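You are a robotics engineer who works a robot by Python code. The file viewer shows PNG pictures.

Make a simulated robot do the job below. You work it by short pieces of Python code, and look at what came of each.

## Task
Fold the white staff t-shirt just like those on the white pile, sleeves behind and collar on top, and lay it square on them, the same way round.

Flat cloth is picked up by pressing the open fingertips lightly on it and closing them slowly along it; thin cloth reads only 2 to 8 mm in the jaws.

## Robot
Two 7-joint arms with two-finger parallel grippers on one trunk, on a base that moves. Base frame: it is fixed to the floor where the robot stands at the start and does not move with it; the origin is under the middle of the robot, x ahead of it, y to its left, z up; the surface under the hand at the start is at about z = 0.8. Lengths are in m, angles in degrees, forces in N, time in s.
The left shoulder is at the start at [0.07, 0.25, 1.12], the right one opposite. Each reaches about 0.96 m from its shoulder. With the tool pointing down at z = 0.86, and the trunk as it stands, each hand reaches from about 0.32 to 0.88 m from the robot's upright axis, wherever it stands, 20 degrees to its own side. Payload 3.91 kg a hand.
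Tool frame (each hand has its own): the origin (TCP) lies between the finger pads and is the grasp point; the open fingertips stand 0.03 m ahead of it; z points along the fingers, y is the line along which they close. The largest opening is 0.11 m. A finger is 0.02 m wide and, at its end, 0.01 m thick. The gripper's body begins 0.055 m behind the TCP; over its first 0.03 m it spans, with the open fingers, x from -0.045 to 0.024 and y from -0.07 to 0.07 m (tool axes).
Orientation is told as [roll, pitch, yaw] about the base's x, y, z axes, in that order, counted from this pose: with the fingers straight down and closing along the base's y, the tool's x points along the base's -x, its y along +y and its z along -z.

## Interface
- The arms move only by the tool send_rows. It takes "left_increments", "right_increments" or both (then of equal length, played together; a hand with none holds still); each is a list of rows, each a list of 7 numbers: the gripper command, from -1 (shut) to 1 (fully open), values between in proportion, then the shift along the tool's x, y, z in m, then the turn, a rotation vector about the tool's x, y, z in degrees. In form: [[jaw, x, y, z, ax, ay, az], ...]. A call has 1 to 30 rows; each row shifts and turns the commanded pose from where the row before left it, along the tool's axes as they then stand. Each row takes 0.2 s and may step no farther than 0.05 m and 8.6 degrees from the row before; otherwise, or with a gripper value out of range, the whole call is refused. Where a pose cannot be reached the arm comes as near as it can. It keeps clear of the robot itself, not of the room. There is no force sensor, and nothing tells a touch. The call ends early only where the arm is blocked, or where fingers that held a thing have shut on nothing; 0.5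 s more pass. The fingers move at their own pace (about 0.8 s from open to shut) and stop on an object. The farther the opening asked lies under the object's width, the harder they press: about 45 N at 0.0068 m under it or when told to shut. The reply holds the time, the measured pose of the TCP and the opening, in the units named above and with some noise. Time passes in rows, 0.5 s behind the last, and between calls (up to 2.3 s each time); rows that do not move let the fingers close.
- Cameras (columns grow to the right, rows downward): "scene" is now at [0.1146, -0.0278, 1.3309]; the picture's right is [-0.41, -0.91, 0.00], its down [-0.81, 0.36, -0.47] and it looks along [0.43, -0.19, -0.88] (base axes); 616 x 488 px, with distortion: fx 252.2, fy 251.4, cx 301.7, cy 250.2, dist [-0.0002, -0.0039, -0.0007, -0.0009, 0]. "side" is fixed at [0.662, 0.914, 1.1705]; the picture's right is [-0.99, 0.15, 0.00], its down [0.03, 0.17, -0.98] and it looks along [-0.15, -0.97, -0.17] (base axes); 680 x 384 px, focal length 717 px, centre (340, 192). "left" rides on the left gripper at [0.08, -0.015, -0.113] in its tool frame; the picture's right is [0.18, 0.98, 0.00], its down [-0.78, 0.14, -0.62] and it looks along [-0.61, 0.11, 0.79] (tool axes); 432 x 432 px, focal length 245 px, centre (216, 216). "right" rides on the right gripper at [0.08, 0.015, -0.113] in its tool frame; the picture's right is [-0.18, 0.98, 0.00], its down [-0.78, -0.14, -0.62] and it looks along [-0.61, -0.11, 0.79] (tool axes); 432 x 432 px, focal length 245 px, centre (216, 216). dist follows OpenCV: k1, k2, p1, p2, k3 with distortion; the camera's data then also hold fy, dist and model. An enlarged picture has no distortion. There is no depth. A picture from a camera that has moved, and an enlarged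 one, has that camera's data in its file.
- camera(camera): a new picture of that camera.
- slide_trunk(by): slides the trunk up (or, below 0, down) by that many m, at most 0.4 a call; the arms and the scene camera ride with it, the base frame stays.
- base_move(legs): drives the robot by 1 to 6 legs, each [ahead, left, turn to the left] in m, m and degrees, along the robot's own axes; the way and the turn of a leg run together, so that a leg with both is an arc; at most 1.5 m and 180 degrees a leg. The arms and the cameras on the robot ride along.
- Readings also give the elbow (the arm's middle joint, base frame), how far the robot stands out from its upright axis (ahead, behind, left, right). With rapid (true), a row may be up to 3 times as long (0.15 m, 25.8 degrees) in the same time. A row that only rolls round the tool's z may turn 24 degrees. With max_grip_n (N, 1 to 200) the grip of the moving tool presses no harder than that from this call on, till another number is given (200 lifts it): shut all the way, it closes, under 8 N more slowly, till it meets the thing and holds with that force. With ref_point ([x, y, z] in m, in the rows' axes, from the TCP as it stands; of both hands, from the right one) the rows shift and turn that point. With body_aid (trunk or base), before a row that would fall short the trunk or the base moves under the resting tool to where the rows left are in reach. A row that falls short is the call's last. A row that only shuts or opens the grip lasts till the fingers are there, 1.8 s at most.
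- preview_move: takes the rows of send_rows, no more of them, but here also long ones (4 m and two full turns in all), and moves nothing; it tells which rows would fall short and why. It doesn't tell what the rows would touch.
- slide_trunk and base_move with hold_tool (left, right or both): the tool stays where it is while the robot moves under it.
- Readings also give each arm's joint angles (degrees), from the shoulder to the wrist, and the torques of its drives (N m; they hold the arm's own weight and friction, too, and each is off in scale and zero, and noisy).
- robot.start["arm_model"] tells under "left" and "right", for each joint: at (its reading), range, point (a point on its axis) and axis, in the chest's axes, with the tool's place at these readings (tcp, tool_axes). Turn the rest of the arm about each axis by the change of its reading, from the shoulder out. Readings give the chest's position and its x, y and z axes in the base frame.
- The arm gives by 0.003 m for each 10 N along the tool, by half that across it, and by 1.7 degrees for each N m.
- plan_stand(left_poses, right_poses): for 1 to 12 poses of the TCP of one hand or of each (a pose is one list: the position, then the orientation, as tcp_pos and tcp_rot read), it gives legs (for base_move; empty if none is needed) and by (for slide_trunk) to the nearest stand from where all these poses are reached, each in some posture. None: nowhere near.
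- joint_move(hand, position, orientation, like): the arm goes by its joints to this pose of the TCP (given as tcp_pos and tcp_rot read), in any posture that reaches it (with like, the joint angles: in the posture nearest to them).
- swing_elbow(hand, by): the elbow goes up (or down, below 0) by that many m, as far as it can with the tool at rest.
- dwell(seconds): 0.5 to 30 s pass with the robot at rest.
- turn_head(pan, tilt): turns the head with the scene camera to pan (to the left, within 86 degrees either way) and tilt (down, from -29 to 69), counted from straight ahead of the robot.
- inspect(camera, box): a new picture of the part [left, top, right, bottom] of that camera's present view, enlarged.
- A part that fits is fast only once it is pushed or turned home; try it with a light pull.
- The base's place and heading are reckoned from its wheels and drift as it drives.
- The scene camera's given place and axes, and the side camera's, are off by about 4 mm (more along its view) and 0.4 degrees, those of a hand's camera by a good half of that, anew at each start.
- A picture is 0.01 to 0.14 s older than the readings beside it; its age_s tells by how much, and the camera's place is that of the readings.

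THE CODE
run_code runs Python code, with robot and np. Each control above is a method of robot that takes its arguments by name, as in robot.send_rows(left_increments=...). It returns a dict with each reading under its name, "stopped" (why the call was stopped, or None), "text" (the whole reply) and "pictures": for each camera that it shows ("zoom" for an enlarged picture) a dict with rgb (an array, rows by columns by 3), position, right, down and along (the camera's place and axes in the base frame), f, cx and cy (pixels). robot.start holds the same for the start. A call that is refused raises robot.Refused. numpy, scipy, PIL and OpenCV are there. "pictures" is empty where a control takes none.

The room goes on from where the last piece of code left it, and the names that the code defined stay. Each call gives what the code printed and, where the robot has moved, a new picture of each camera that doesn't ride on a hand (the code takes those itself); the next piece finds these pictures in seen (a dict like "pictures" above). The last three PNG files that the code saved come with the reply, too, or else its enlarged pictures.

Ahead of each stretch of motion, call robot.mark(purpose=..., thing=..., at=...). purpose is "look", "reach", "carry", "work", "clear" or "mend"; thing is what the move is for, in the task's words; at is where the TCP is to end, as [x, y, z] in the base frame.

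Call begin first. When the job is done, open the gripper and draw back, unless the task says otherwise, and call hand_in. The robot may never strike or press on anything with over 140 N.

Request:
begin()

```text
The code runs in /workdir/runs/start0.
clock: 0.0
left_tcp_pos: [0.5703, 0.095, 1.1213]
left_tcp_rot: [0.2, 0.2, -0.1]
left_grip_width: 0.1099
left_joint angles: [113.7, 28.5, -93.3, 94.1, -68.7, 96.7, -113.9]
left_joint torques: [22.92, -2.23, 11.97, -2.42, -0.1, -0.15, -0.31]
left_elbow: [0.4011, 0.424, 1.2639]
right_tcp_pos: [0.4546, -0.3601, 1.0425]
right_tcp_rot: [-0.3, 0.2, -0.4]
right_grip_width: 0.1099
right_joint angles: [115.3, 72.0, -99.8, 121.5, -76.2, 98.4, -129.9]
right_joint torques: [13.83, -6.5, 8.38, -0.55, 0.23, 0.2, -0.1]
right_elbow: [0.2002, -0.624, 1.1781]
trunk travel left (down, up): [-0.555, 0.385]
robot x, y, heading: [-0.0001, -0.0009, -0.2]
stands out: [0.62, 0.29, 0.49, 0.7]
chest position: [0.0039, -0.0013, 1.1198]
chest axes: [[1.0, 0.0, -0.0035], [0.0, 1.0, 0.001], [0.0035, -0.001, 1.0]]
head pan, tilt: [-23.9, 61.6]
at 0 s; pictures: scene, side
```

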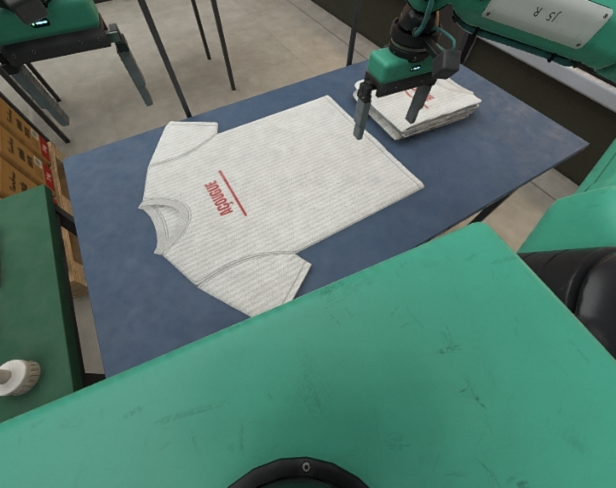

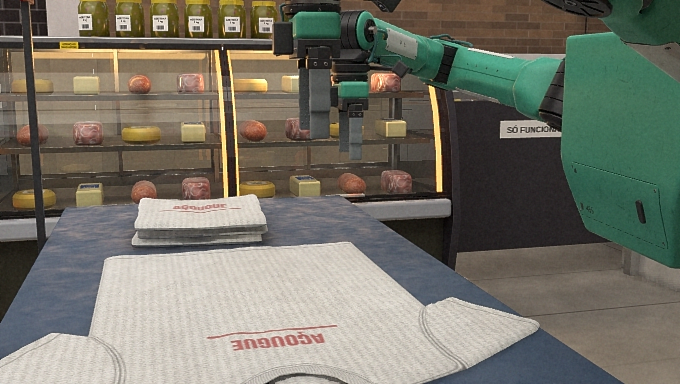

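```python
import numpy as np, cv2
from PIL import Image
print(robot.start.keys())
for k,v in robot.start['pictures'].items():
    print(k,{a:(b if a!='rgb' else b.shape) for a,b in v.items()})
print(robot.start['arm_model'])
r=robot.camera(camera='left'); L0=r['pictures']['left']
r=robot.camera(camera='right'); R0=r['pictures']['right']
Image.fromarray(L0['rgb']).resize((864,864),Image.LANCZOS).save('l.png')
Image.fromarray(R0['rgb']).resize((864,864),Image.LANCZOS).save('r.png')
print({a:b for a,b in L0.items() if a!='rgb'})
print({a:b for a,b in R0.items() if a!='rgb'})
```

```text
dict_keys(['stopped', 'text', 'clock', 'left_tcp_pos', 'left_tcp_rot', 'left_grip_width', 'left_joint angles', 'left_joint torques', 'left_elbow', 'right_tcp_pos', 'right_tcp_rot', 'right_grip_width', 'right_joint angles', 'right_joint torques', 'right_elbow', 'trunk travel left (down, up)', 'robot x, y, heading', 'stands out', 'chest position', 'chest axes', 'head pan, tilt', 'pictures', 'arm_model'])
scene {'position': array([ 0.1146, -0.0278,  1.3309]), 'right': array([-4.053e-01, -9.142e-01,  5.000e-04]), 'down': array([-0.8055,  0.3568, -0.4731]), 'along': array([ 0.4323, -0.1921, -0.881 ]), 'f': 252.2, 'cx': 301.7, 'cy': 250.2, 'fy': 251.4, 'dist': array([-0.0002, -0.0039, -0.0007, -0.0009,  0.    ]), 'model': 'radial', 'age_s': 0.097, 'rgb': (488, 616, 3)}
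right {'position': array([ 0.3747, -0.3446,  1.1566]), 'right': array([ 0.1854,  0.9826, -0.0068]), 'down': array([ 0.7767, -0.1423,  0.6137]), 'along': array([ 0.6021, -0.119 , -0.7895]), 'f': 245.2, 'cx': 216.0, 'cy': 216.0, 'age_s': 0.095, 'rgb': (432, 432, 3)}
left {'position': array([0.4903, 0.0801, 1.2346]), 'right': array([-0.1756,  0.9845,  0.0028]), 'down': array([0.7781, 0.137 , 0.613 ]), 'along': array([ 0.6031,  0.1098, -0.7901]), 'f': 245.2, 'cx': 216.0, 'cy': 216.0, 'age_s': 0.108, 'rgb': (432, 432, 3)}
side {'position': array([0.662 , 0.914 , 1.1705]), 'right': array([-0.9888,  0.1495,  0.    ]), 'down': array([ 0.026 ,  0.1717, -0.9848]), 'along': array([-0.1472, -0.9737, -0.1737]), 'f': 716.6, 'cx': 340.0, 'cy': 192.0, 'age_s': 0.121, 'rgb': (384, 680, 3)}
{'left': {'at': [113.7, 28.55, -93.25, 94.06, -68.71, 96.66, -113.95], 'range': [[-66.0, 170.0], [-23.0, 147.0], [-147.0, 147.0], [2.0, 144.0], [-164.0, 164.0], [-115.0, 115.0], [-172.0, 172.0]], 'point': [[0.066, 0.1755, 0.0004], [0.066, 0.2511, 0.0003], [0.1624, 0.3085, 0.043], [0.3965, 0.4249, 0.1453], [0.4606, 0.3256, 0.1664], [0.5616, 0.0971, 0.1958], [0.5618, 0.0971, 0.1408]], 'axis': [[0.0, -1.0, 0.001], [-0.4051, 0.0009, 0.9143], [-0.8031, -0.4782, -0.3554], [0.3797, 0.0489, -0.9238], [-0.4012, 0.9085, -0.1168], [0.9146, 0.4044, 0.0043], [-0.0043, -0.0011, 1.0]], 'slides': [False, False, False, False, False, False, False], 'tcp': [0.5624, 0.0973, 0.0058], 'tool_axes': [[-1.0, 0.0017, -0.0043], [0.0017, 1.0, 0.0011], [0.0043, 0.0011, -1.0]]}, 'right': {'at': [115.34, 72.04, -99.84, 121.5, -76.16, 98.38, -129.88], 'range': [[-66.0, 170.0], [-23.0, 147.0], [-147.0, 147.0], [2.0, 144.0], [-164.0, 164.0], [-115.0, 115.0], [-172.0, 172.0]], 'point': [[0.066, -0.1733, 0.0007], [0.066, -0.2489, 0.0008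], [0.0994, -0.363, 0.0169], [0.1957, -0.6232, 0.0594], [0.2857, -0.5467, 0.0812], [0.4463, -0.3564, 0.1172], [0.4465, -0.3569, 0.0622]], 'axis': [[0.0, -1.0, 0.001], [0.4312, -0.0009, -0.9022], [0.2782, -0.9511, 0.134], [-0.2782, 0.0537, 0.959], [0.6385, 0.7563, 0.1429], [-0.7633, 0.646, -0.0082], [0.0044, -0.0075, -1.0]], 'slides': [False, False, False, False, False, False, False], 'tcp': [0.4471, -0.3579, -0.0728], 'tool_axes': [[-1.0, 0.0064, -0.0044], [0.0064, 1.0, -0.0075], [0.0044, -0.0075, -1.0]]}}
{'position': array([0.4903, 0.0801, 1.2346]), 'right': array([-0.1756,  0.9845,  0.0028]), 'down': array([0.7781, 0.137 , 0.613 ]), 'along': array([ 0.6031,  0.1098, -0.7901]), 'f': 245.2, 'cx': 216.0, 'cy': 216.0, 'age_s': 0.108}
{'position': array([ 0.3747, -0.3446,  1.1566]), 'right': array([ 0.1854,  0.9826, -0.0068]), 'down': array([ 0.7767, -0.1423,  0.6137]), 'along': array([ 0.6021, -0.119 , -0.7895]), 'f': 245.2, 'cx': 216.0, 'cy': 216.0, 'age_s': 0.095}
at 0 s; pictures: l.png, r.png
```

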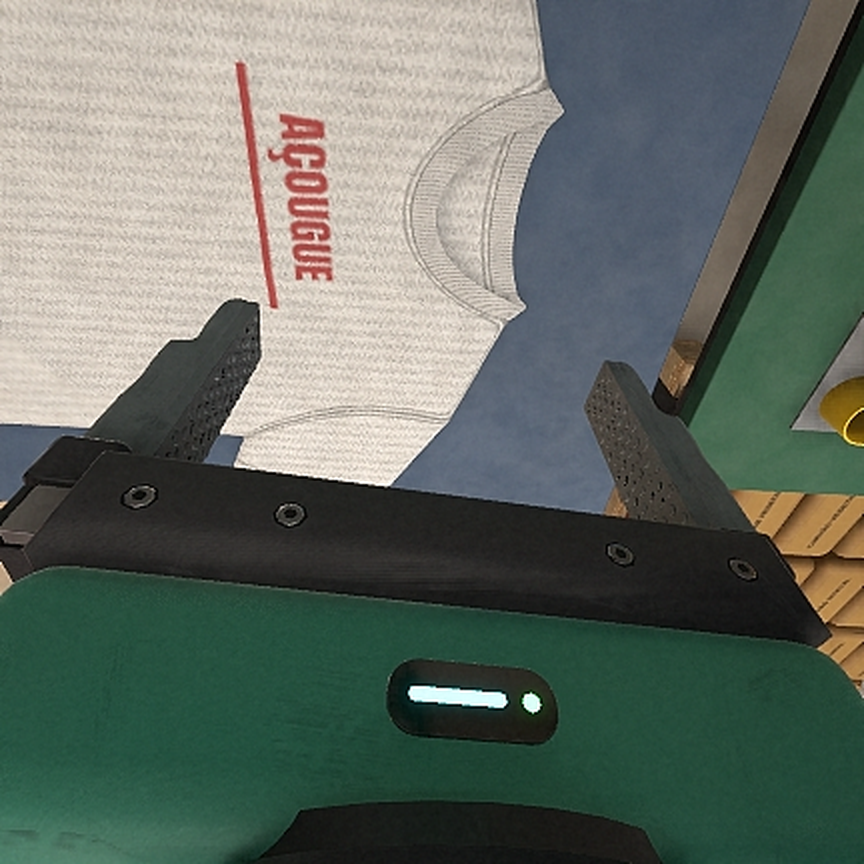

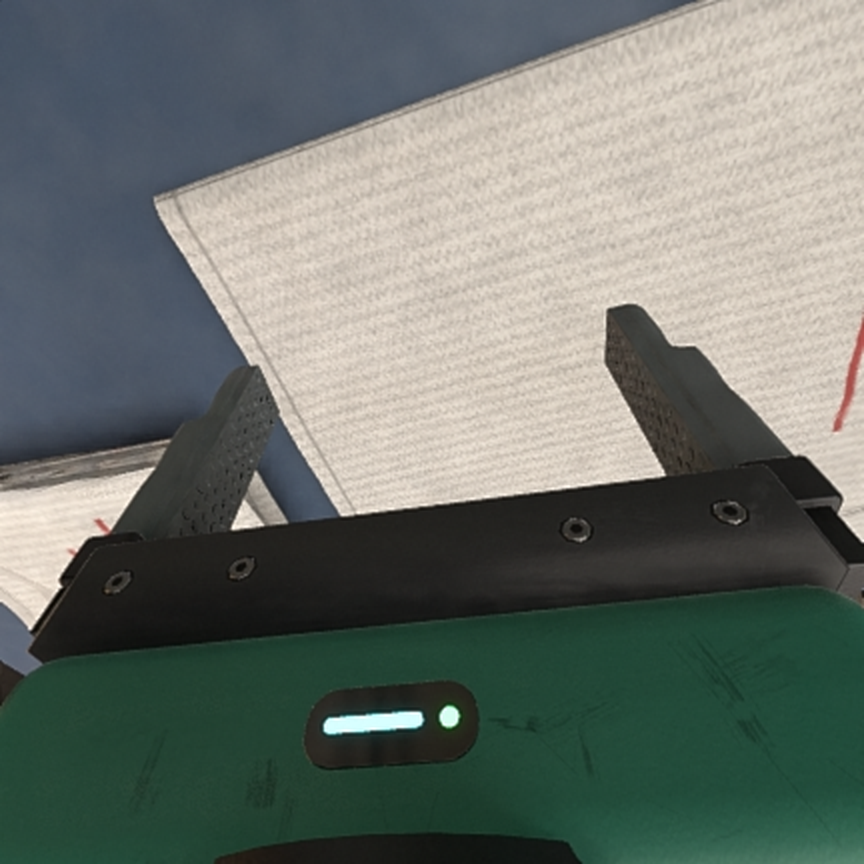

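```python
r=robot.inspect(camera='side',box=[115,175,285,270]); Zs=r['pictures']['zoom']; Image.fromarray(Zs['rgb']).save('a.png')
r=robot.inspect(camera='scene',box=[340,55,500,155]); Zp=r['pictures']['zoom']; Image.fromarray(Zp['rgb']).save('b.png')
r=robot.inspect(camera='scene',box=[110,70,450,340]); Zt=r['pictures']['zoom']; Image.fromarray(Zt['rgb']).save('c.png')
for z in (Zs,Zp,Zt): print({a:(b if a!='rgb' else b.shape) for a,b in z.items()})
```

```text
{'position': array([0.662 , 0.914 , 1.1705]), 'right': array([-0.9888,  0.1495,  0.    ]), 'down': array([ 0.026 ,  0.1717, -0.9848]), 'along': array([-0.1472, -0.9737, -0.1737]), 'f': 2866.2, 'cx': 900.0, 'cy': 70.0, 'age_s': 0.121, 'rgb': (384, 680, 3)}
{'position': array([ 0.1146, -0.0278,  1.3309]), 'right': array([-4.053e-01, -9.142e-01,  5.000e-04]), 'down': array([-0.8055,  0.3568, -0.4731]), 'along': array([ 0.4323, -0.1921, -0.881 ]), 'f': 962.1, 'cx': -146.5, 'cy': 801.3, 'age_s': 0.097, 'rgb': (488, 616, 3)}
{'position': array([ 0.1146, -0.0278,  1.3309]), 'right': array([-4.053e-01, -9.142e-01,  5.000e-04]), 'down': array([-0.8055,  0.3568, -0.4731]), 'along': array([ 0.4323, -0.1921, -0.881 ]), 'f': 452.9, 'cx': 346.5, 'cy': 325.3, 'age_s': 0.097, 'rgb': (488, 616, 3)}
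at 0 s; pictures: a.png, b.png, c.png
```

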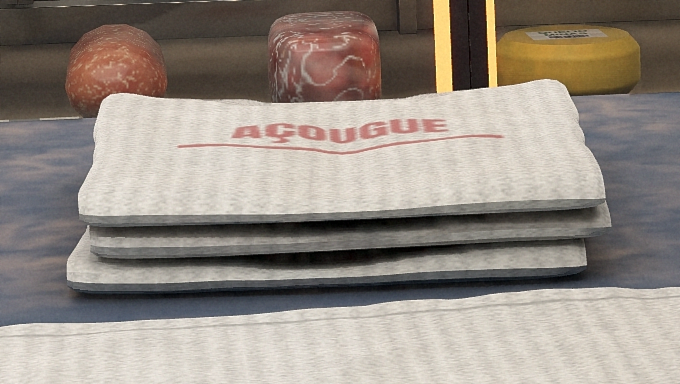

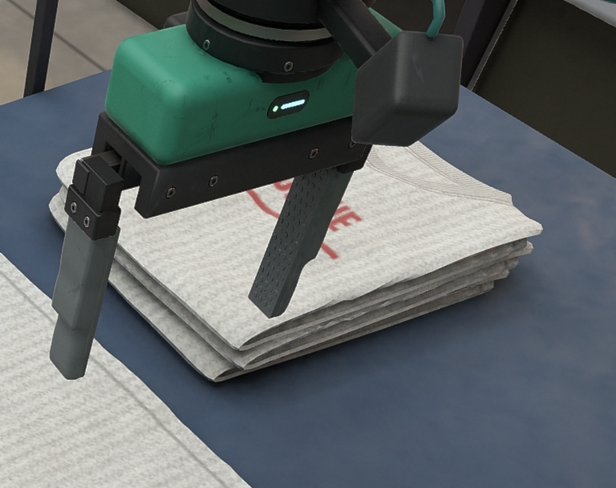

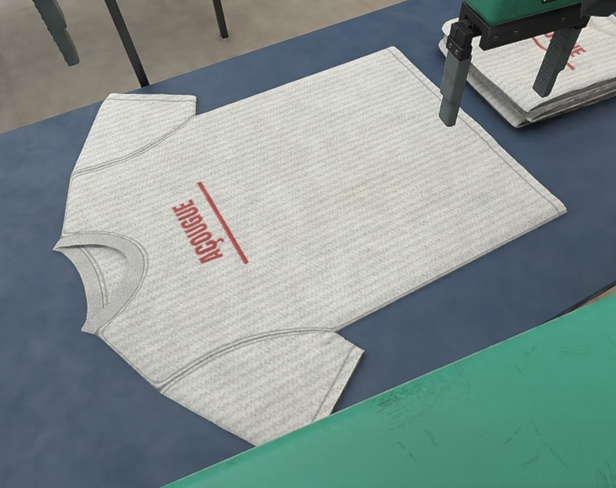

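```python
def proj(c,P):
    P=np.asarray(P,float); d=P-c['position']
    x=d@c['right']; y=d@c['down']; z=d@c['along']
    x=x/z;y=y/z
    if 'dist' in c and c.get('dist') is not None:
        k1,k2,p1,p2,k3=c['dist']; r2=x*x+y*y; g=1+k1*r2+k2*r2*r2+k3*r2**3
        x,y=x*g+2*p1*x*y+p2*(r2+2*x*x), y*g+p1*(r2+2*y*y)+2*p2*x*y
    return np.stack([c['cx']+c['f']*x, c['cy']+c.get('fy',c['f'])*y],-1), z
def ray(c,u,v):
    x=(u-c['cx'])/c['f']; y=(v-c['cy'])/c.get('fy',c['f'])
    if 'dist' in c and c.get('dist') is not None:
        p=cv2.undistortPoints(np.array([[[x,y]]],float),np.eye(3),np.array(c['dist'],float))[0,0]; x,y=p
    d=c['along']+x*c['right']+y*c['down']; return d/np.linalg.norm(d)
def hit(c,u,v,z):
    d=ray(c,u,v); return c['position']+d*(z-c['position'][2])/d[2]
def tri(obs):
    A=np.zeros((3,3));b=np.zeros(3)
    for c,u,v in obs:
        d=ray(c,u,v); M=np.eye(3)-np.outer(d,d); A+=M; b+=M@c['position']
    P=np.linalg.solve(A,b)
    return P,[round(float(np.linalg.norm(np.cross(P-c['position'],ray(c,u,v)))),4) for c,u,v in obs]
def plan(c,z,xr=(0.15,1.0),yr=(-0.9,0.5),s=1000,grid=0.1):
    xs=np.arange(xr[1],xr[0],-1/s); ys=np.arange(yr[1],yr[0],-1/s)
    X,Y=np.meshgrid(xs,ys,indexing='ij'); P=np.stack([X,Y,np.full_like(X,z)],-1)
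    uv,dz=proj(c,P); uv[dz<0.02]=-10
    im=cv2.remap(np.ascontiguousarray(c['rgb']),uv[...,0].astype('f4')-0.5,uv[...,1].astype('f4')-0.5,cv2.INTER_CUBIC)
    if grid:
        ov=im.copy()
        for x in np.arange(np.ceil(xr[0]/grid)*grid,xr[1],grid):
            r_=int(round((xr[1]-x)*s)); cv2.line(ov,(0,r_),(im.shape[1],r_),(255,255,0),1); cv2.putText(im,'%.2f'%x,(2,r_-2),0,0.45,(255,0,0),1);cv2.putText(ov,'%.2f'%x,(2,r_-2),0,0.45,(255,0,0),1)
        for y in np.arange(np.ceil(yr[0]/grid)*grid,yr[1],grid):
            c_=int(round((yr[1]-y)*s)); cv2.line(ov,(c_,0),(c_,im.shape[0]),(255,255,0),1); cv2.putText(im,'%.2f'%y,(c_+2,12),0,0.45,(255,0,0),1);cv2.putText(ov,'%.2f'%y,(c_+2,12),0,0.45,(255,0,0),1)
        im=cv2.addWeighted(im,0.6,ov,0.4,0)
    return im
def save(im,n): Image.fromarray(im).save(n)
S0=robot.start['pictures']['scene']; D0=robot.start['pictures']['side']
print('line end far',tri([(Zt,199,183),(L0,120,31.5),(D0,207,338)]))
print('line end near',tri([(Zt,246,263),(L0,137,153.5),(D0,337,325.5),(R0,418.5,215)]))
print('hem far',tri([(Zt,392,46),(R0,77,99.5),(D0,105,258)]))
print('hem near',tri([(Zt,567,211),(D0,350,242)]))
print('collar far',tri([(Zt,53,249),(L0,283,56)]))
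print('collar near',tri([(Zt,82,330),(L0,263,154)]))
print('pile near top corner',tri([(Zp,238,349),(Zs,605,199)]))
print('pile near bot corner',tri([(Zp,216,380),(Zs,587,267)]))
print('pile far shoulder top corner',tri([(Zp,541,229),(Zs,556,80)]))
save(plan(S0,0.8),'a.png'); save(plan(D0,0.8),'b.png')
```

```text
line end far (array([ 0.62169673, -0.03162464,  0.83062393]), [0.0341, 0.104, 0.0843])
line end near (array([ 0.60091432, -0.04502817,  0.82458204]), [0.0744, 0.085, 0.0797, 0.0754])
hem far (array([ 0.66672814, -0.39707594,  0.89639659]), [0.0666, 0.277, 0.2327])
hem near (array([ 0.42041148, -0.53353269,  0.80336272]), [0.002, 0.002])
collar far (array([0.50270278, 0.13949469, 0.95683346]), [0.0081, 0.0081])
collar near (array([0.82340631, 0.32974771, 0.38310845]), [0.012, 0.012])
pile near top corner (array([ 0.59558125, -0.56547828,  0.84224739]), [0.0005, 0.0005])
pile near bot corner (array([ 0.60595708, -0.56659591,  0.80599321]), [0.001, 0.001])
pile far shoulder top corner (array([ 0.61105833, -0.87262093,  0.85168423]), [0.0006, 0.0006])
at 0 s; pictures: a.png, b.png
```

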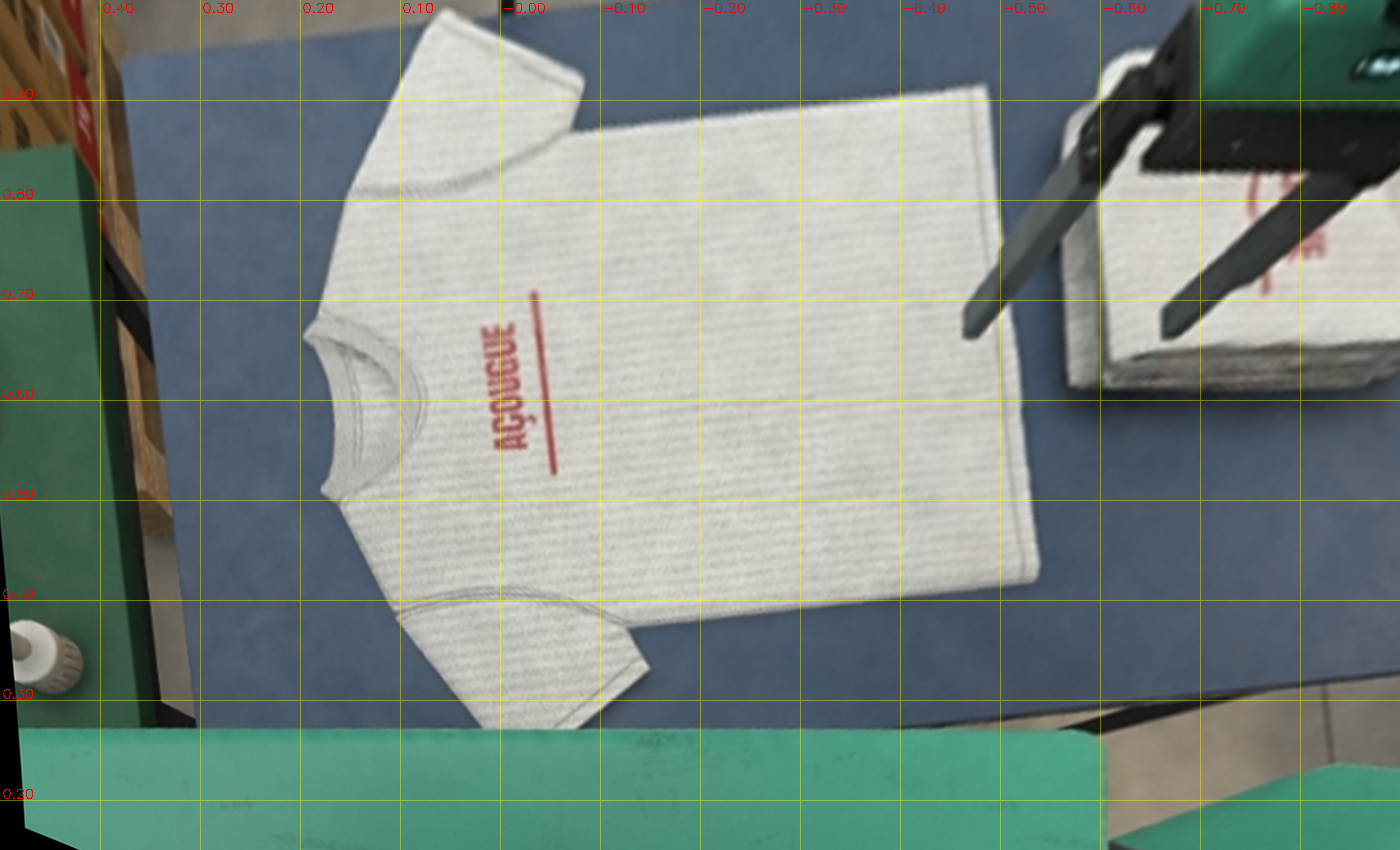

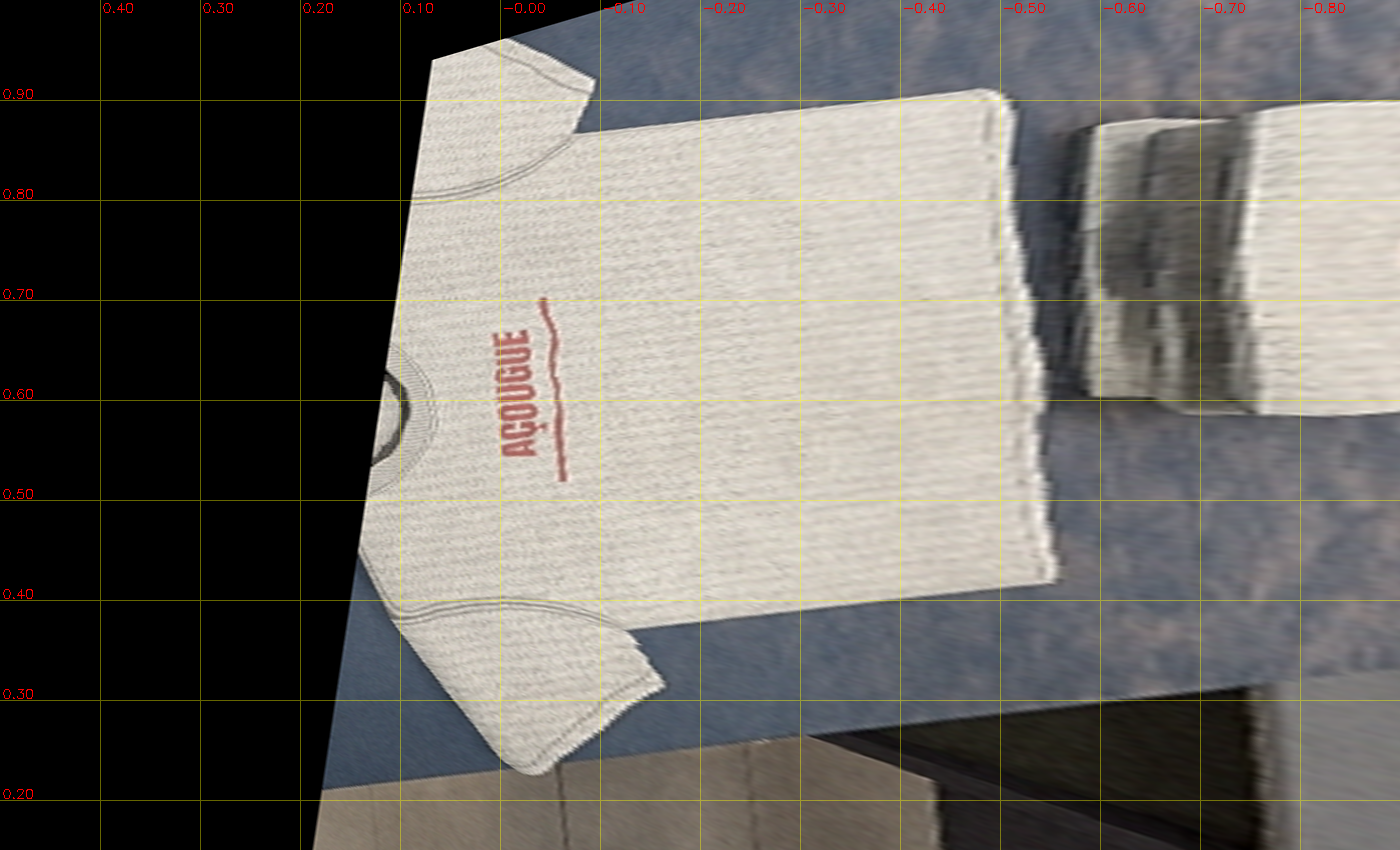

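```python
print('line end near',tri([(Zt,246.5,263),(L0,120,31.5),(R0,418.5,215)]), tri([(Zt,246.5,263),(L0,120,31.5),(D0,337,325.5)]))
print('line end far',tri([(Zt,199,183),(L0,137,153.5),(D0,207,338)]))
print('hem near',tri([(Zt,567,211),(R0,77,99.5),(D0,350,242)]))
print('hem far',tri([(Zt,392,46),(D0,105,258)]))
print('collar far',tri([(Zt,53,249),(L0,263,154)]))
print('collar near',tri([(Zt,82,330),(L0,283,56)]))
r=robot.inspect(camera='scene',box=[385,75,490,150]); Zp2=r['pictures']['zoom']; save(cv2.resize(Zp2['rgb'],None,fx=2,fy=2,interpolation=cv2.INTER_CUBIC),'a.png')
save(plan(Zp,0.848,xr=(0.5,1.0),yr=(-1.0,-0.45),s=2000,grid=0.05),'b.png')
save(plan(S0,0.8,xr=(0.0,1.3),yr=(-1.4,0.7),s=600),'c.png')
```

```text
line end near (array([ 0.55756103, -0.06656291,  0.83961657]), [0.0509, 0.0473, 0.0955]) (array([ 0.52067749, -0.05145327,  0.80497448]), [0.0021, 0.0017, 0.0005])
line end far (array([ 0.70184525, -0.03146162,  0.80379331]), [0.0012, 0.0019, 0.001])
hem near (array([ 0.41945234, -0.54048738,  0.80160027]), [0.0054, 0.0049, 0.0019])
hem far (array([ 0.90995469, -0.47894073,  0.80414744]), [0.0007, 0.0007])
collar far (array([0.6605246 , 0.19814193, 0.80399763]), [0.0022, 0.0022])
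collar near (array([0.50815648, 0.18168142, 0.80282994]), [0.0035, 0.0035])
at 0 s; pictures: a.png, b.png, c.png
```

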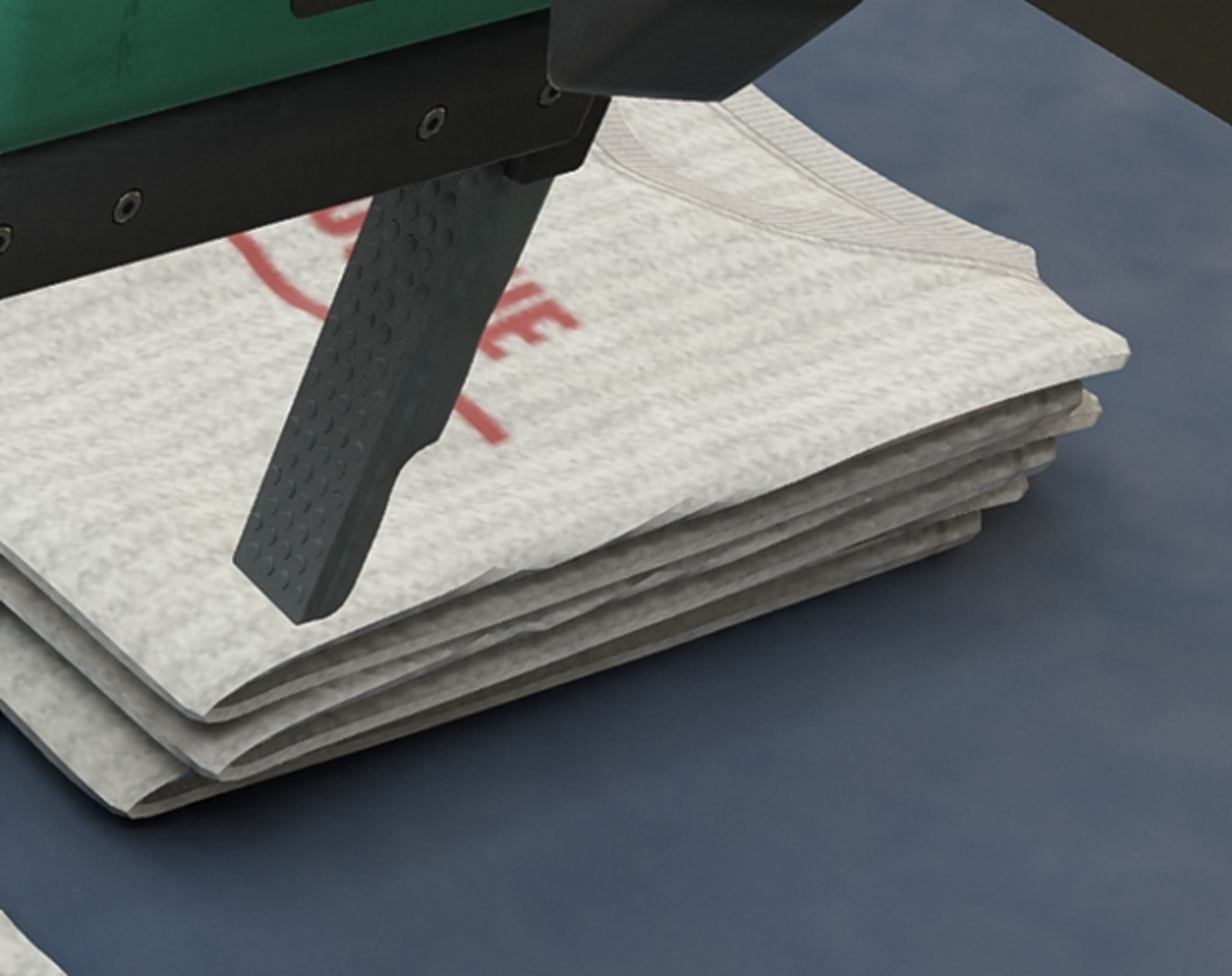

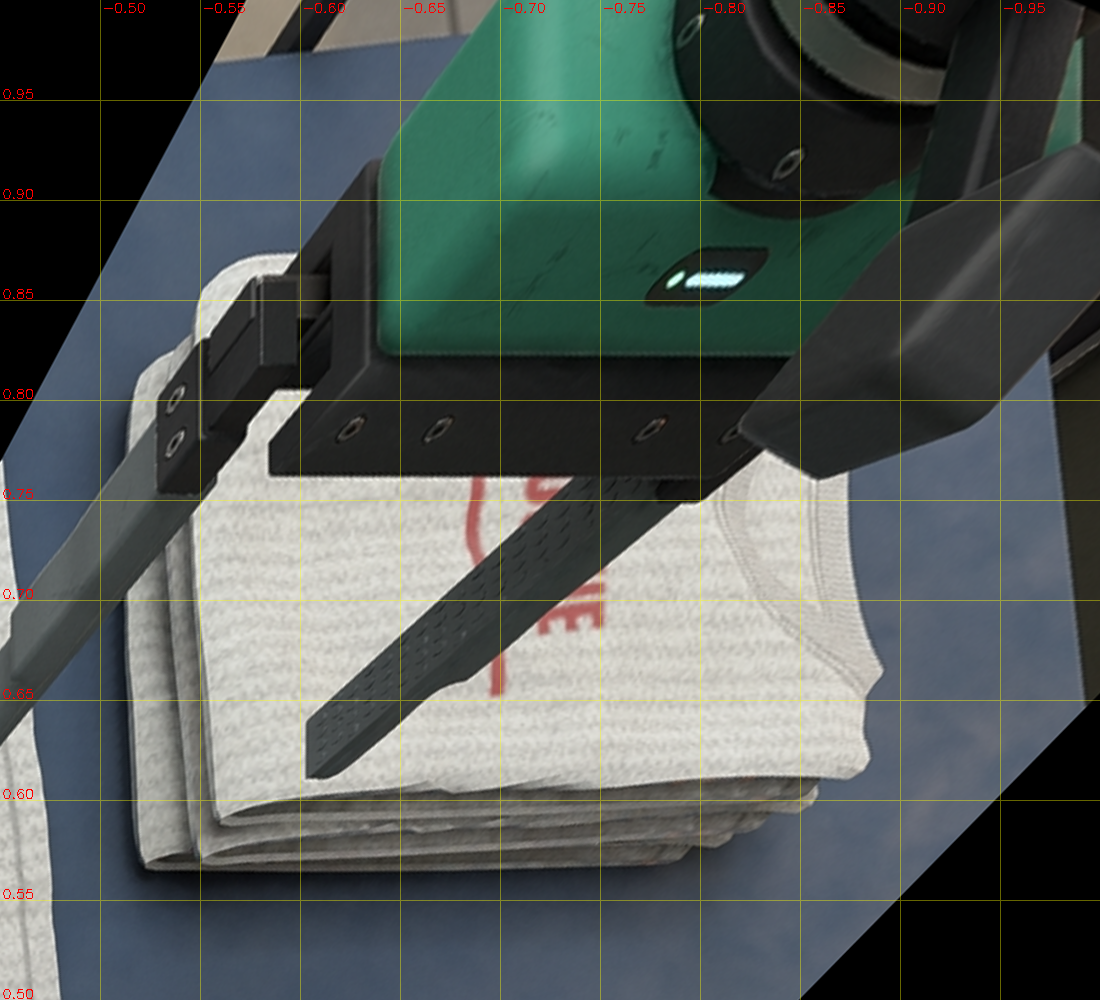

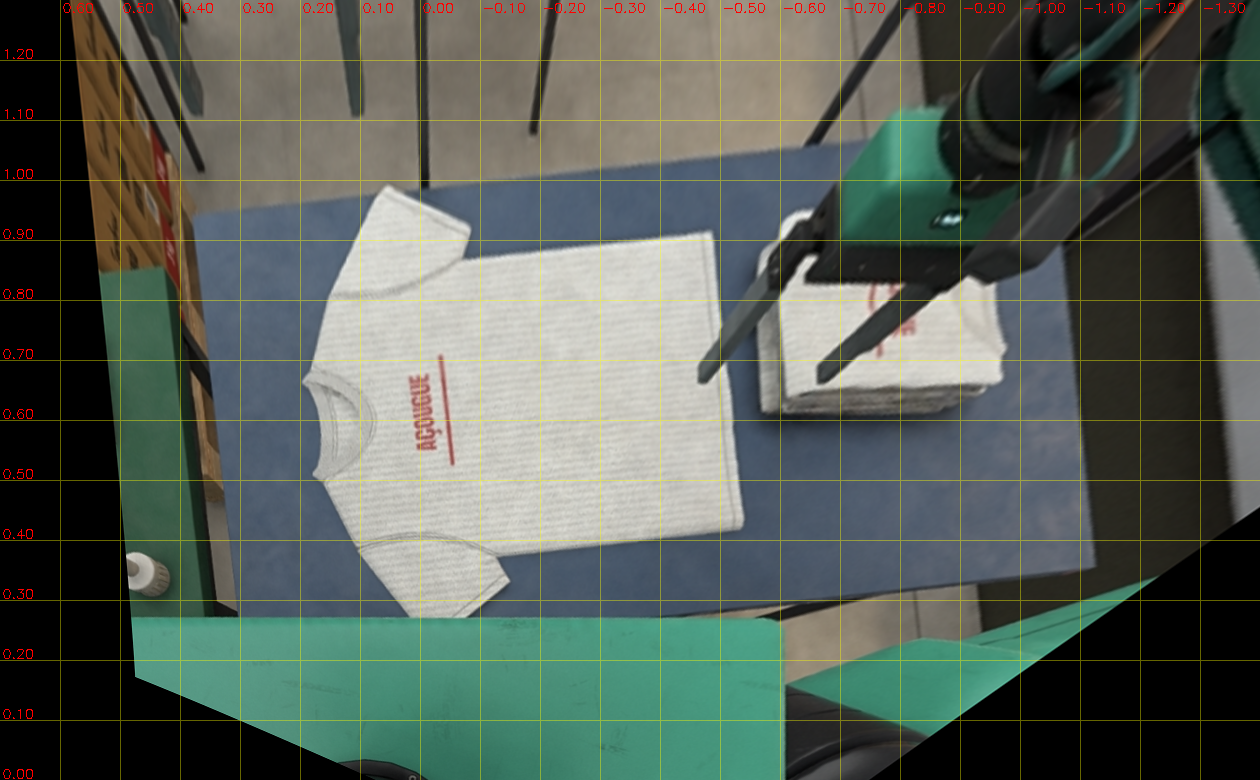

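```python
print('counter foot',hit(D0,452,268,0.0),hit(D0,455,252,0.0),hit(D0,610,241,0.0),hit(S0,553,168,0.0),hit(S0,590,190,0.0))
print('pole', hit(S0,348,65,0.8), hit(D0,42,250,0.8), 'feet',hit(S0,233,89,0),hit(S0,210,58,0))
print('pile line near',tri([(Zp,337,258),(Zs,503,137)]))
r=robot.inspect(camera='right',box=[60,80,200,260]); save(r['pictures']['zoom']['rgb'],'a.png')
r=robot.inspect(camera='side',box=[230,330,400,384]); save(r['pictures']['zoom']['rgb'],'b.png')
r=robot.inspect(camera='left',box=[190,30,310,180]); save(r['pictures']['zoom']['rgb'],'c.png')
print(r['text'])
zs=[]
for i in range(6):
    r=robot.camera(camera='side'); zs.append(r.get('left_tcp_pos'))
print(zs, list(r.keys()))
```

```text
counter foot [-0.59620548 -3.00860897  0.        ] [-0.72577732 -3.35998124  0.        ] [-1.85334836 -3.48379683  0.        ] [ 0.64658683 -2.27964912  0.        ] [ 0.38884359 -2.34466922  0.        ]
pole [ 1.06316467 -0.64954228  0.8       ] [ 1.05105656 -0.58019796  0.8       ] feet [ 2.55170388 -0.42412671  0.        ] [ 3.17598583 -0.36813021  0.        ]
pile line near (array([ 0.64679564, -0.69238716,  0.85210326]), [0.0008, 0.0008])
2.88 times; it has an f, cx and cy of its own
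[None, None, None, None, None, None] ['stopped', 'text', 'taken', 'pictures']
at 0 s; pictures: a.png, b.png, c.png
```

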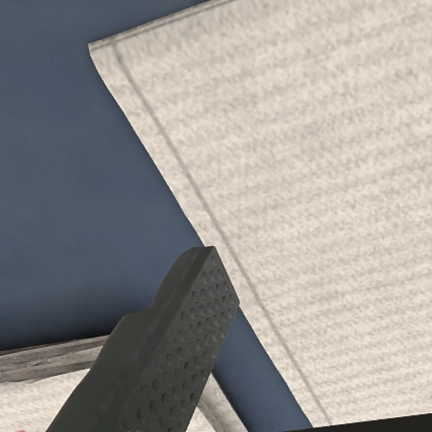

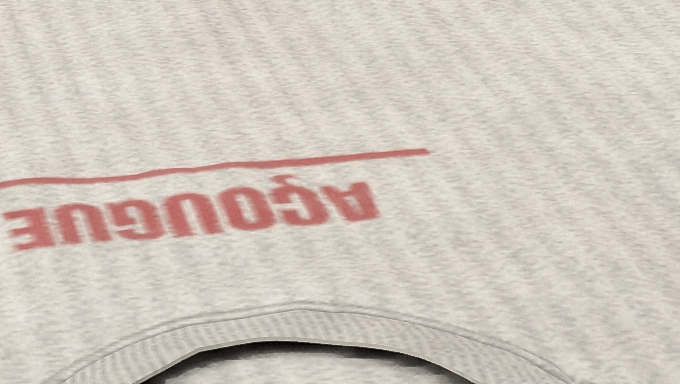

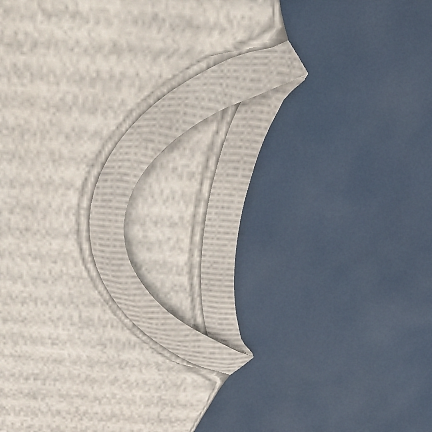

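```python
from scipy.spatial.transform import Rotation as Rot, Slerp
from scipy.optimize import least_squares
from scipy.interpolate import PchipInterpolator
TH=6.2; O=np.array([0.665,-0.509,0.0])
ev=np.array([np.cos(np.radians(TH)),np.sin(np.radians(TH)),0]); eu=np.array([-ev[1],ev[0],0]); ez=np.array([0,0,1.])
def W(u,v,z): return O+u*eu+v*ev+z*ez
def UV(P): d=np.asarray(P)-O; return np.array([d@eu,d@ev,d[2]])
Rd=np.diag([-1.,1,-1])
def Rrpy(r): return Rot.from_euler('xyz',r,degrees=True).as_matrix()@Rd
def rpy(R): return Rot.from_matrix(R@Rd.T).as_euler('xyz',degrees=True)
def ORI(yaw,tv=0,tu=0):
    # yaw relative to table; tv>0: fingertips lean toward +v; tu>0: fingertips lean toward +u
    return Rot.from_rotvec(np.radians(-tv*eu+tu*ev)).as_matrix()@Rrpy([0,0,yaw+TH])
print(ORI(90,20,0)[:,2]@ev, ORI(90,0,20)[:,2]@eu)
def planuv(c,z,ur=(-0.5,0.86),vr=(-0.42,0.42),s=1000,grid=0.1):
    vs=np.arange(vr[1],vr[0],-1/s); us=np.arange(ur[1],ur[0],-1/s)
    V,U=np.meshgrid(vs,us,indexing='ij'); P=O+U[...,None]*eu+V[...,None]*ev+z*ez
    uv,dz=proj(c,P); uv[dz<0.02]=-10
    im=cv2.remap(np.ascontiguousarray(c['rgb']),uv[...,0].astype('f4')-0.5,uv[...,1].astype('f4')-0.5,cv2.INTER_CUBIC)
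    ov=im.copy()
    for x in np.arange(np.ceil(vr[0]/grid)*grid,vr[1],grid):
        r_=int(round((vr[1]-x)*s)); cv2.line(ov,(0,r_),(im.shape[1],r_),(255,255,0),1)
        for q in (im,ov): cv2.putText(q,'%.2f'%x,(2,r_-2),0,0.45,(255,0,0),1)
    for y in np.arange(np.ceil(ur[0]/grid)*grid,ur[1],grid):
        c_=int(round((ur[1]-y)*s)); cv2.line(ov,(c_,0),(c_,im.shape[0]),(255,255,0),1)
        for q in (im,ov): cv2.putText(q,'%.2f'%y,(c_+2,12),0,0.45,(255,0,0),1)
    return cv2.addWeighted(im,0.65,ov,0.35,0)
AM=robot.start['arm_model']
def fk(h,q):
    m=AM[h]; T=np.eye(4); pts=[]
    for i in range(7):
        a=np.array(m['axis'][i]);a/=np.linalg.norm(a); p=np.array(m['point'][i])
        pts.append(T[:3,:3]@p+T[:3,3])
        R=Rot.from_rotvec(a*np.radians(q[i]-m['at'][i])).as_matrix(); M=np.eye(4); M[:3,:3]=R; M[:3,3]=p-R@p; T=T@M
    return T[:3,:3]@np.array(m['tcp'])+T[:3,3], T[:3,:3]@np.array(m['tool_axes']).T, np.array(pts)
def ik(h,P,R,st,q0):
    # st: (u,v,heading rel. table,chest z)
    Rc=Rot.from_euler('z',TH+st[2],degrees=True).as_matrix(); C=W(st[0],st[1],st[3])
    p=Rc.T@(P-C); Rl=Rc.T@R; rg=np.array(AM[h]['range'])
    def f(q):
        a,b,_=fk(h,q); return np.r_[(a-p)*100,Rot.from_matrix(b@Rl.T).as_rotvec()*20,(q-q0)*0.0015]
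    s=least_squares(f,np.clip(q0,rg[:,0]+3.1,rg[:,1]-3.1),bounds=(rg[:,0]+3,rg[:,1]-3))
    return s.x, np.linalg.norm(s.fun[:3])/100, np.degrees(np.linalg.norm(s.fun[3:6])/20), fk(h,s.x)[2][3]
np.set_printoptions(precision=3,suppress=True,linewidth=160)
for st in [(0.36,-0.58,0,1.12),(0.36,-0.58,0,1.22)]:
  print(st)
  for h,u,yaw in (('left',0.66,90),('right',0.04,-90)):
    q=np.array(AM[h]['at'])
    for v,z,tv in [(-0.14,0.95,0),(-0.14,0.83,0),(-0.2,1.1,0),(-0.32,1.36,0),(-0.1,1.1,0),(0.18,0.84,0),(0.18,0.84,-20)]:
        q,e,a,el=ik(h,W(u,v,z),ORI(yaw,tv),st,q); print(h,v,z,tv,q.round(0),round(e,3),round(a,1),el)
save(planuv(S0,0.803),'a.png')
```

```text
0.34202014332566866 0.34202014332566866
(0.36, -0.58, 0, 1.12)
left -0.14 0.95 0 [ 106.   66. -105.  127.  -85.   86.  -30.] 0.0 0.0 [0.239 0.61  0.044]
left -0.14 0.83 0 [  94.   64. -112.  125. -100.   74.  -28.] 0.0 0.0 [0.256 0.604 0.005]
left -0.2 1.1 0 [121.  69. -93. 130. -64. 102. -26.] 0.0 0.0 [0.207 0.616 0.085]
left -0.32 1.36 0 [ 167.   59. -105.  113.  -30.  112.  -24.] 0.026 7.7 [0.12  0.585 0.215]
left -0.1 1.1 0 [ 138.   56. -122.  115.  -64.   89.  -39.] 0.0 0.0 [0.232 0.575 0.168]
left 0.18 0.84 0 [  96.   27. -122.   55.  -67.   70.  -68.] 0.0 0.0 [0.429 0.417 0.03 ]
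left 0.18 0.84 -20 [  86.   11. -119.   17.  -61.   98.  -86.] 0.0 0.0 [ 0.461  0.31  -0.035]
right -0.14 0.95 0 [ 107.   69. -107.  127.  -85.   86.  -34.] 0.0 0.0 [ 0.219 -0.617  0.043]
right -0.14 0.83 0 [  95.   67. -114.  125.  -99.   73.  -32.] 0.0 0.0 [ 0.238 -0.611  0.009]
right -0.2 1.1 0 [122.  72. -95. 130. -65. 103. -30.] 0.0 0.0 [ 0.188 -0.623  0.077]
right -0.32 1.36 0 [ 167.   62. -105.  113.  -31.  112.  -26.] 0.034 10.0 [ 0.116 -0.594  0.198]
right -0.1 1.1 0 [ 138.   59. -123.  114.  -65.   90.  -42.] 0.0 0.0 [ 0.22  -0.583  0.158]
right 0.18 0.84 0 [  96.   28. -122.   54.  -68.   70.  -70.] 0.0 0.0 [ 0.425 -0.425  0.028]
right 0.18 0.84 -20 [  85.   11. -119.   14.  -62.   99.  -89.] 0.0 0.0 [ 0.46  -0.309 -0.039]
(0.36, -0.58, 0, 1.22)
left -0.14 0.95 0 [  93.   65. -107.  126.  -98.   77.  -29.] 0.0 0.0 [0.25  0.607 0.003]
left -0.14 0.83 0 [  81.   61. -113.  119. -110.   66.  -27.] 0.0 0.0 [ 0.274  0.591 -0.041]
left -0.2 1.1 0 [107.  72. -95. 136. -78.  94. -25.] 0.0 0.0 [0.204 0.625 0.041]
left -0.32 1.36 0 [ 164.   65. -107.  126.  -34.  112.  -23.] 0.0 0.0 [0.121 0.607 0.176]
left -0.1 1.1 0 [ 129.   58. -126.  120.  -74.   79.  -36.] 0.0 0.0 [0.248 0.582 0.132]
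left 0.18 0.84 0 [  86.   24. -120.   47.  -70.   64.  -70.] 0.0 0.0 [ 0.437  0.397 -0.036]
left 0.18 0.84 -20 [  76.    6. -116.    6.  -64.   92.  -91.] 0.008 2.3 [ 0.452  0.276 -0.102]
right -0.14 0.95 0 [  94.   68. -109.  125.  -98.   77.  -32.] 0.0 0.0 [ 0.231 -0.614  0.006]
right -0.14 0.83 0 [  82.   63. -114.  118. -110.   65.  -30.] 0.0 0.0 [ 0.259 -0.598 -0.035]
right -0.2 1.1 0 [108.  75. -96. 136. -79.  95. -30.] 0.0 0.0 [ 0.181 -0.631  0.036]
right -0.32 1.36 0 [ 167.   68. -111.  126.  -35.  112.  -25.] 0.009 1.9 [ 0.11  -0.613  0.161]
right -0.1 1.1 0 [ 131.   60. -129.  119.  -74.   80.  -40.] 0.0 0.0 [ 0.233 -0.589  0.131]
right 0.18 0.84 0 [  86.   25. -122.   47.  -68.   64.  -73.] 0.0 0.0 [ 0.434 -0.403 -0.034]
right 0.18 0.84 -20 [  76.    8. -118.    6.  -62.   91.  -92.] 0.009 2.5 [ 0.451 -0.285 -0.102]
at 0 s; pictures: a.png
```

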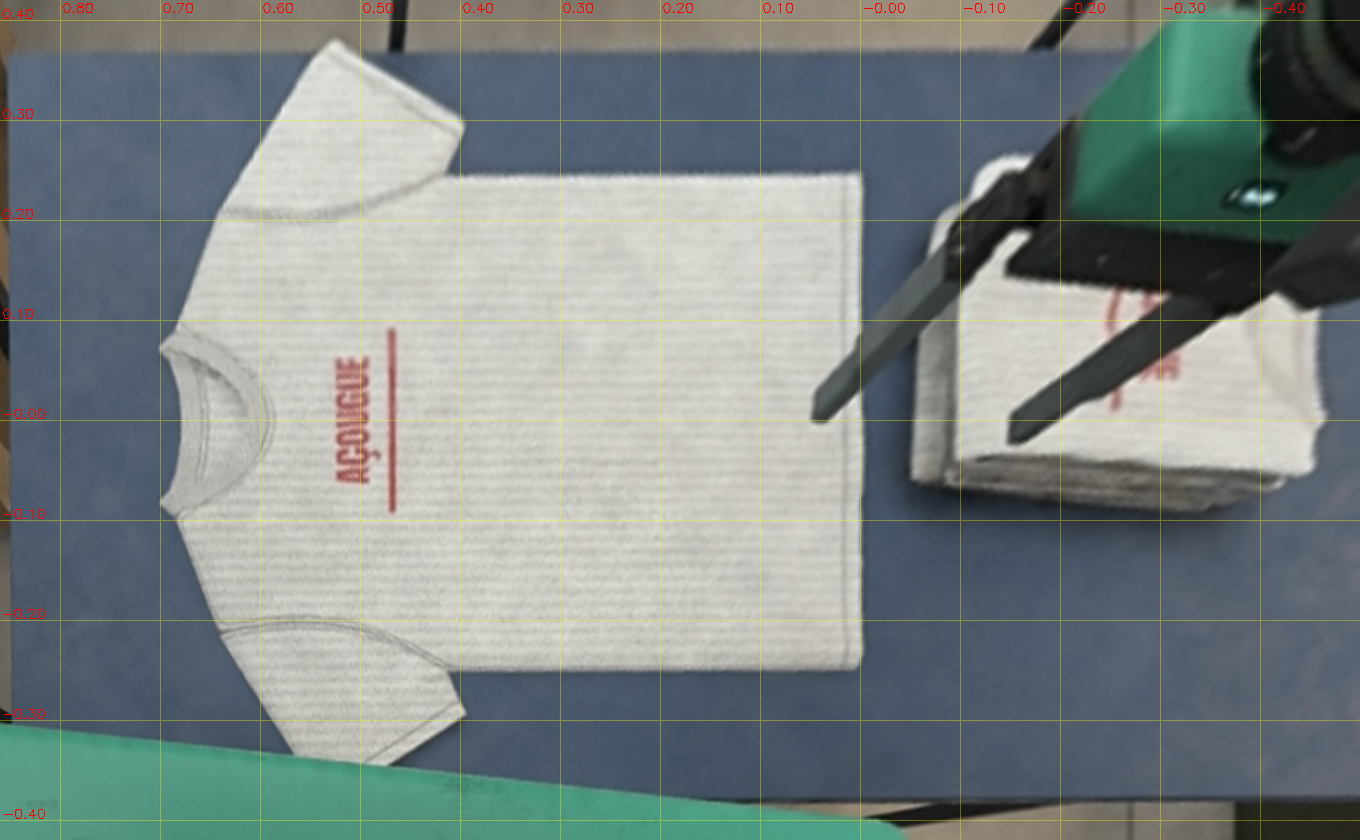

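```python
SH='white staff t-shirt'
last=robot.start
def show(r):
    global last; last=r
    print('stopped:',r['stopped'],'clock',r['clock'])
    for h in ('left','right'):
        print(h,'uvz',np.round(UV(r[h+'_tcp_pos']),4).tolist(),'rot',r[h+'_tcp_rot'],'w',r[h+'_grip_width'],'q',r[h+'_joint angles'],'tq',r[h+'_joint torques'])
    b=r['robot x, y, heading']; print('base uv',UV([b[0],b[1],0])[:2],b[2]-TH,'chest',r['chest position'])
robot.mark(purpose='reach',thing=SH,at=W(0.64,-0.14,0.83).tolist())
r=robot.base_move(legs=[[0.038,-0.215,6.4]]); show(r); print(r['text']); print(r['pictures'].keys())
```

```text
stopped: None clock 2.3
left uvz [0.4647, -0.009, 1.122] rot [0.2, 0.2, 6.4] w 0.1099 q [113.7, 28.5, -93.2, 94.0, -68.7, 96.8, -114.0] tq [22.98, -1.66, 11.38, -2.61, -0.11, -0.3, -0.3]
right uvz [0.0093, -0.1229, 1.0433] rot [-0.3, 0.2, 6.1] w 0.1099 q [115.3, 72.0, -99.8, 121.5, -76.0, 98.4, -129.9] tq [14.91, -6.76, 8.12, 0.25, 0.24, 0.17, -0.08]
base uv [ 0.363 -0.576] 0.39999999999999947 chest [0.0538, -0.2072, 1.1197]
clock: 2.3
left_tcp_pos: [0.6059, -0.048, 1.122]
left_tcp_rot: [0.2, 0.2, 6.4]
left_grip_width: 0.1099
left_joint angles: [113.7, 28.5, -93.2, 94.0, -68.7, 96.8, -114.0]
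left_joint torques: [22.98, -1.66, 11.38, -2.61, -0.11, -0.3, -0.3]
left_elbow: [0.401, 0.2589, 1.264]
right_tcp_pos: [0.5418, -0.513, 1.0433]
right_tcp_rot: [-0.3, 0.2, 6.1]
right_grip_width: 0.1099
right_joint angles: [115.3, 72.0, -99.8, 121.5, -76.0, 98.4, -129.9]
right_joint torques: [14.91, -6.76, 8.12, 0.25, 0.24, 0.17, -0.08]
right_elbow: [0.319, -0.805, 1.1781]
trunk travel left (down, up): [-0.555, 0.385]
robot x, y, heading: [0.0529, -0.2101, 6.6]
stands out: [0.62, 0.29, 0.49, 0.7]
chest position: [0.0538, -0.2072, 1.1197]
chest axes: [[0.9937, 0.1124, -0.0035], [-0.1124, 0.9937, 0.0008], [0.0035, -0.0004, 1.0]]
head pan, tilt: [-23.9, 61.6]
dict_keys([])
at 2 s; pictures: scene, side
```

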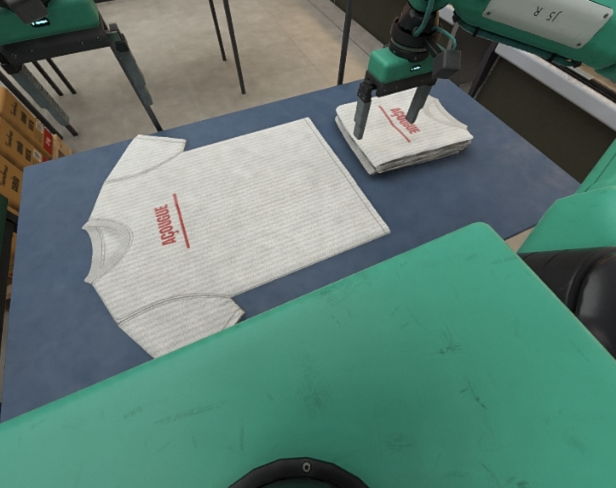

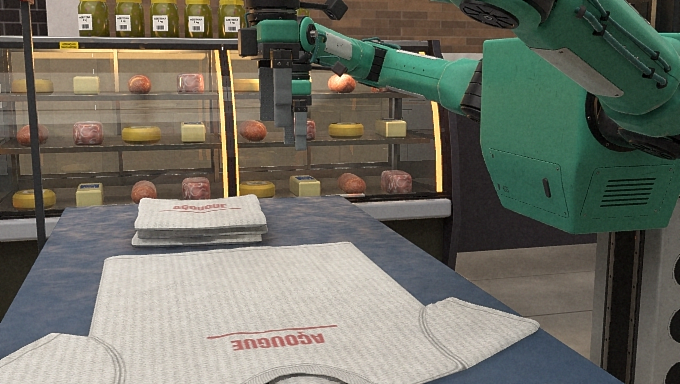

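```python
S1=seen['scene']
r=robot.inspect(camera='scene',box=[325,70,485,190]); Zp1=r['pictures']['zoom']
save(planuv(S1,0.803),'a.png')
save(planuv(Zp1,0.85,ur=(-0.46,0.04),vr=(-0.16,0.28),s=2000,grid=0.05),'b.png')
save(cv2.resize(Zp1['rgb'],None,fx=2,fy=2,interpolation=cv2.INTER_CUBIC),'c.png')
```

```text
at 2 s; pictures: a.png, b.png, c.png
```

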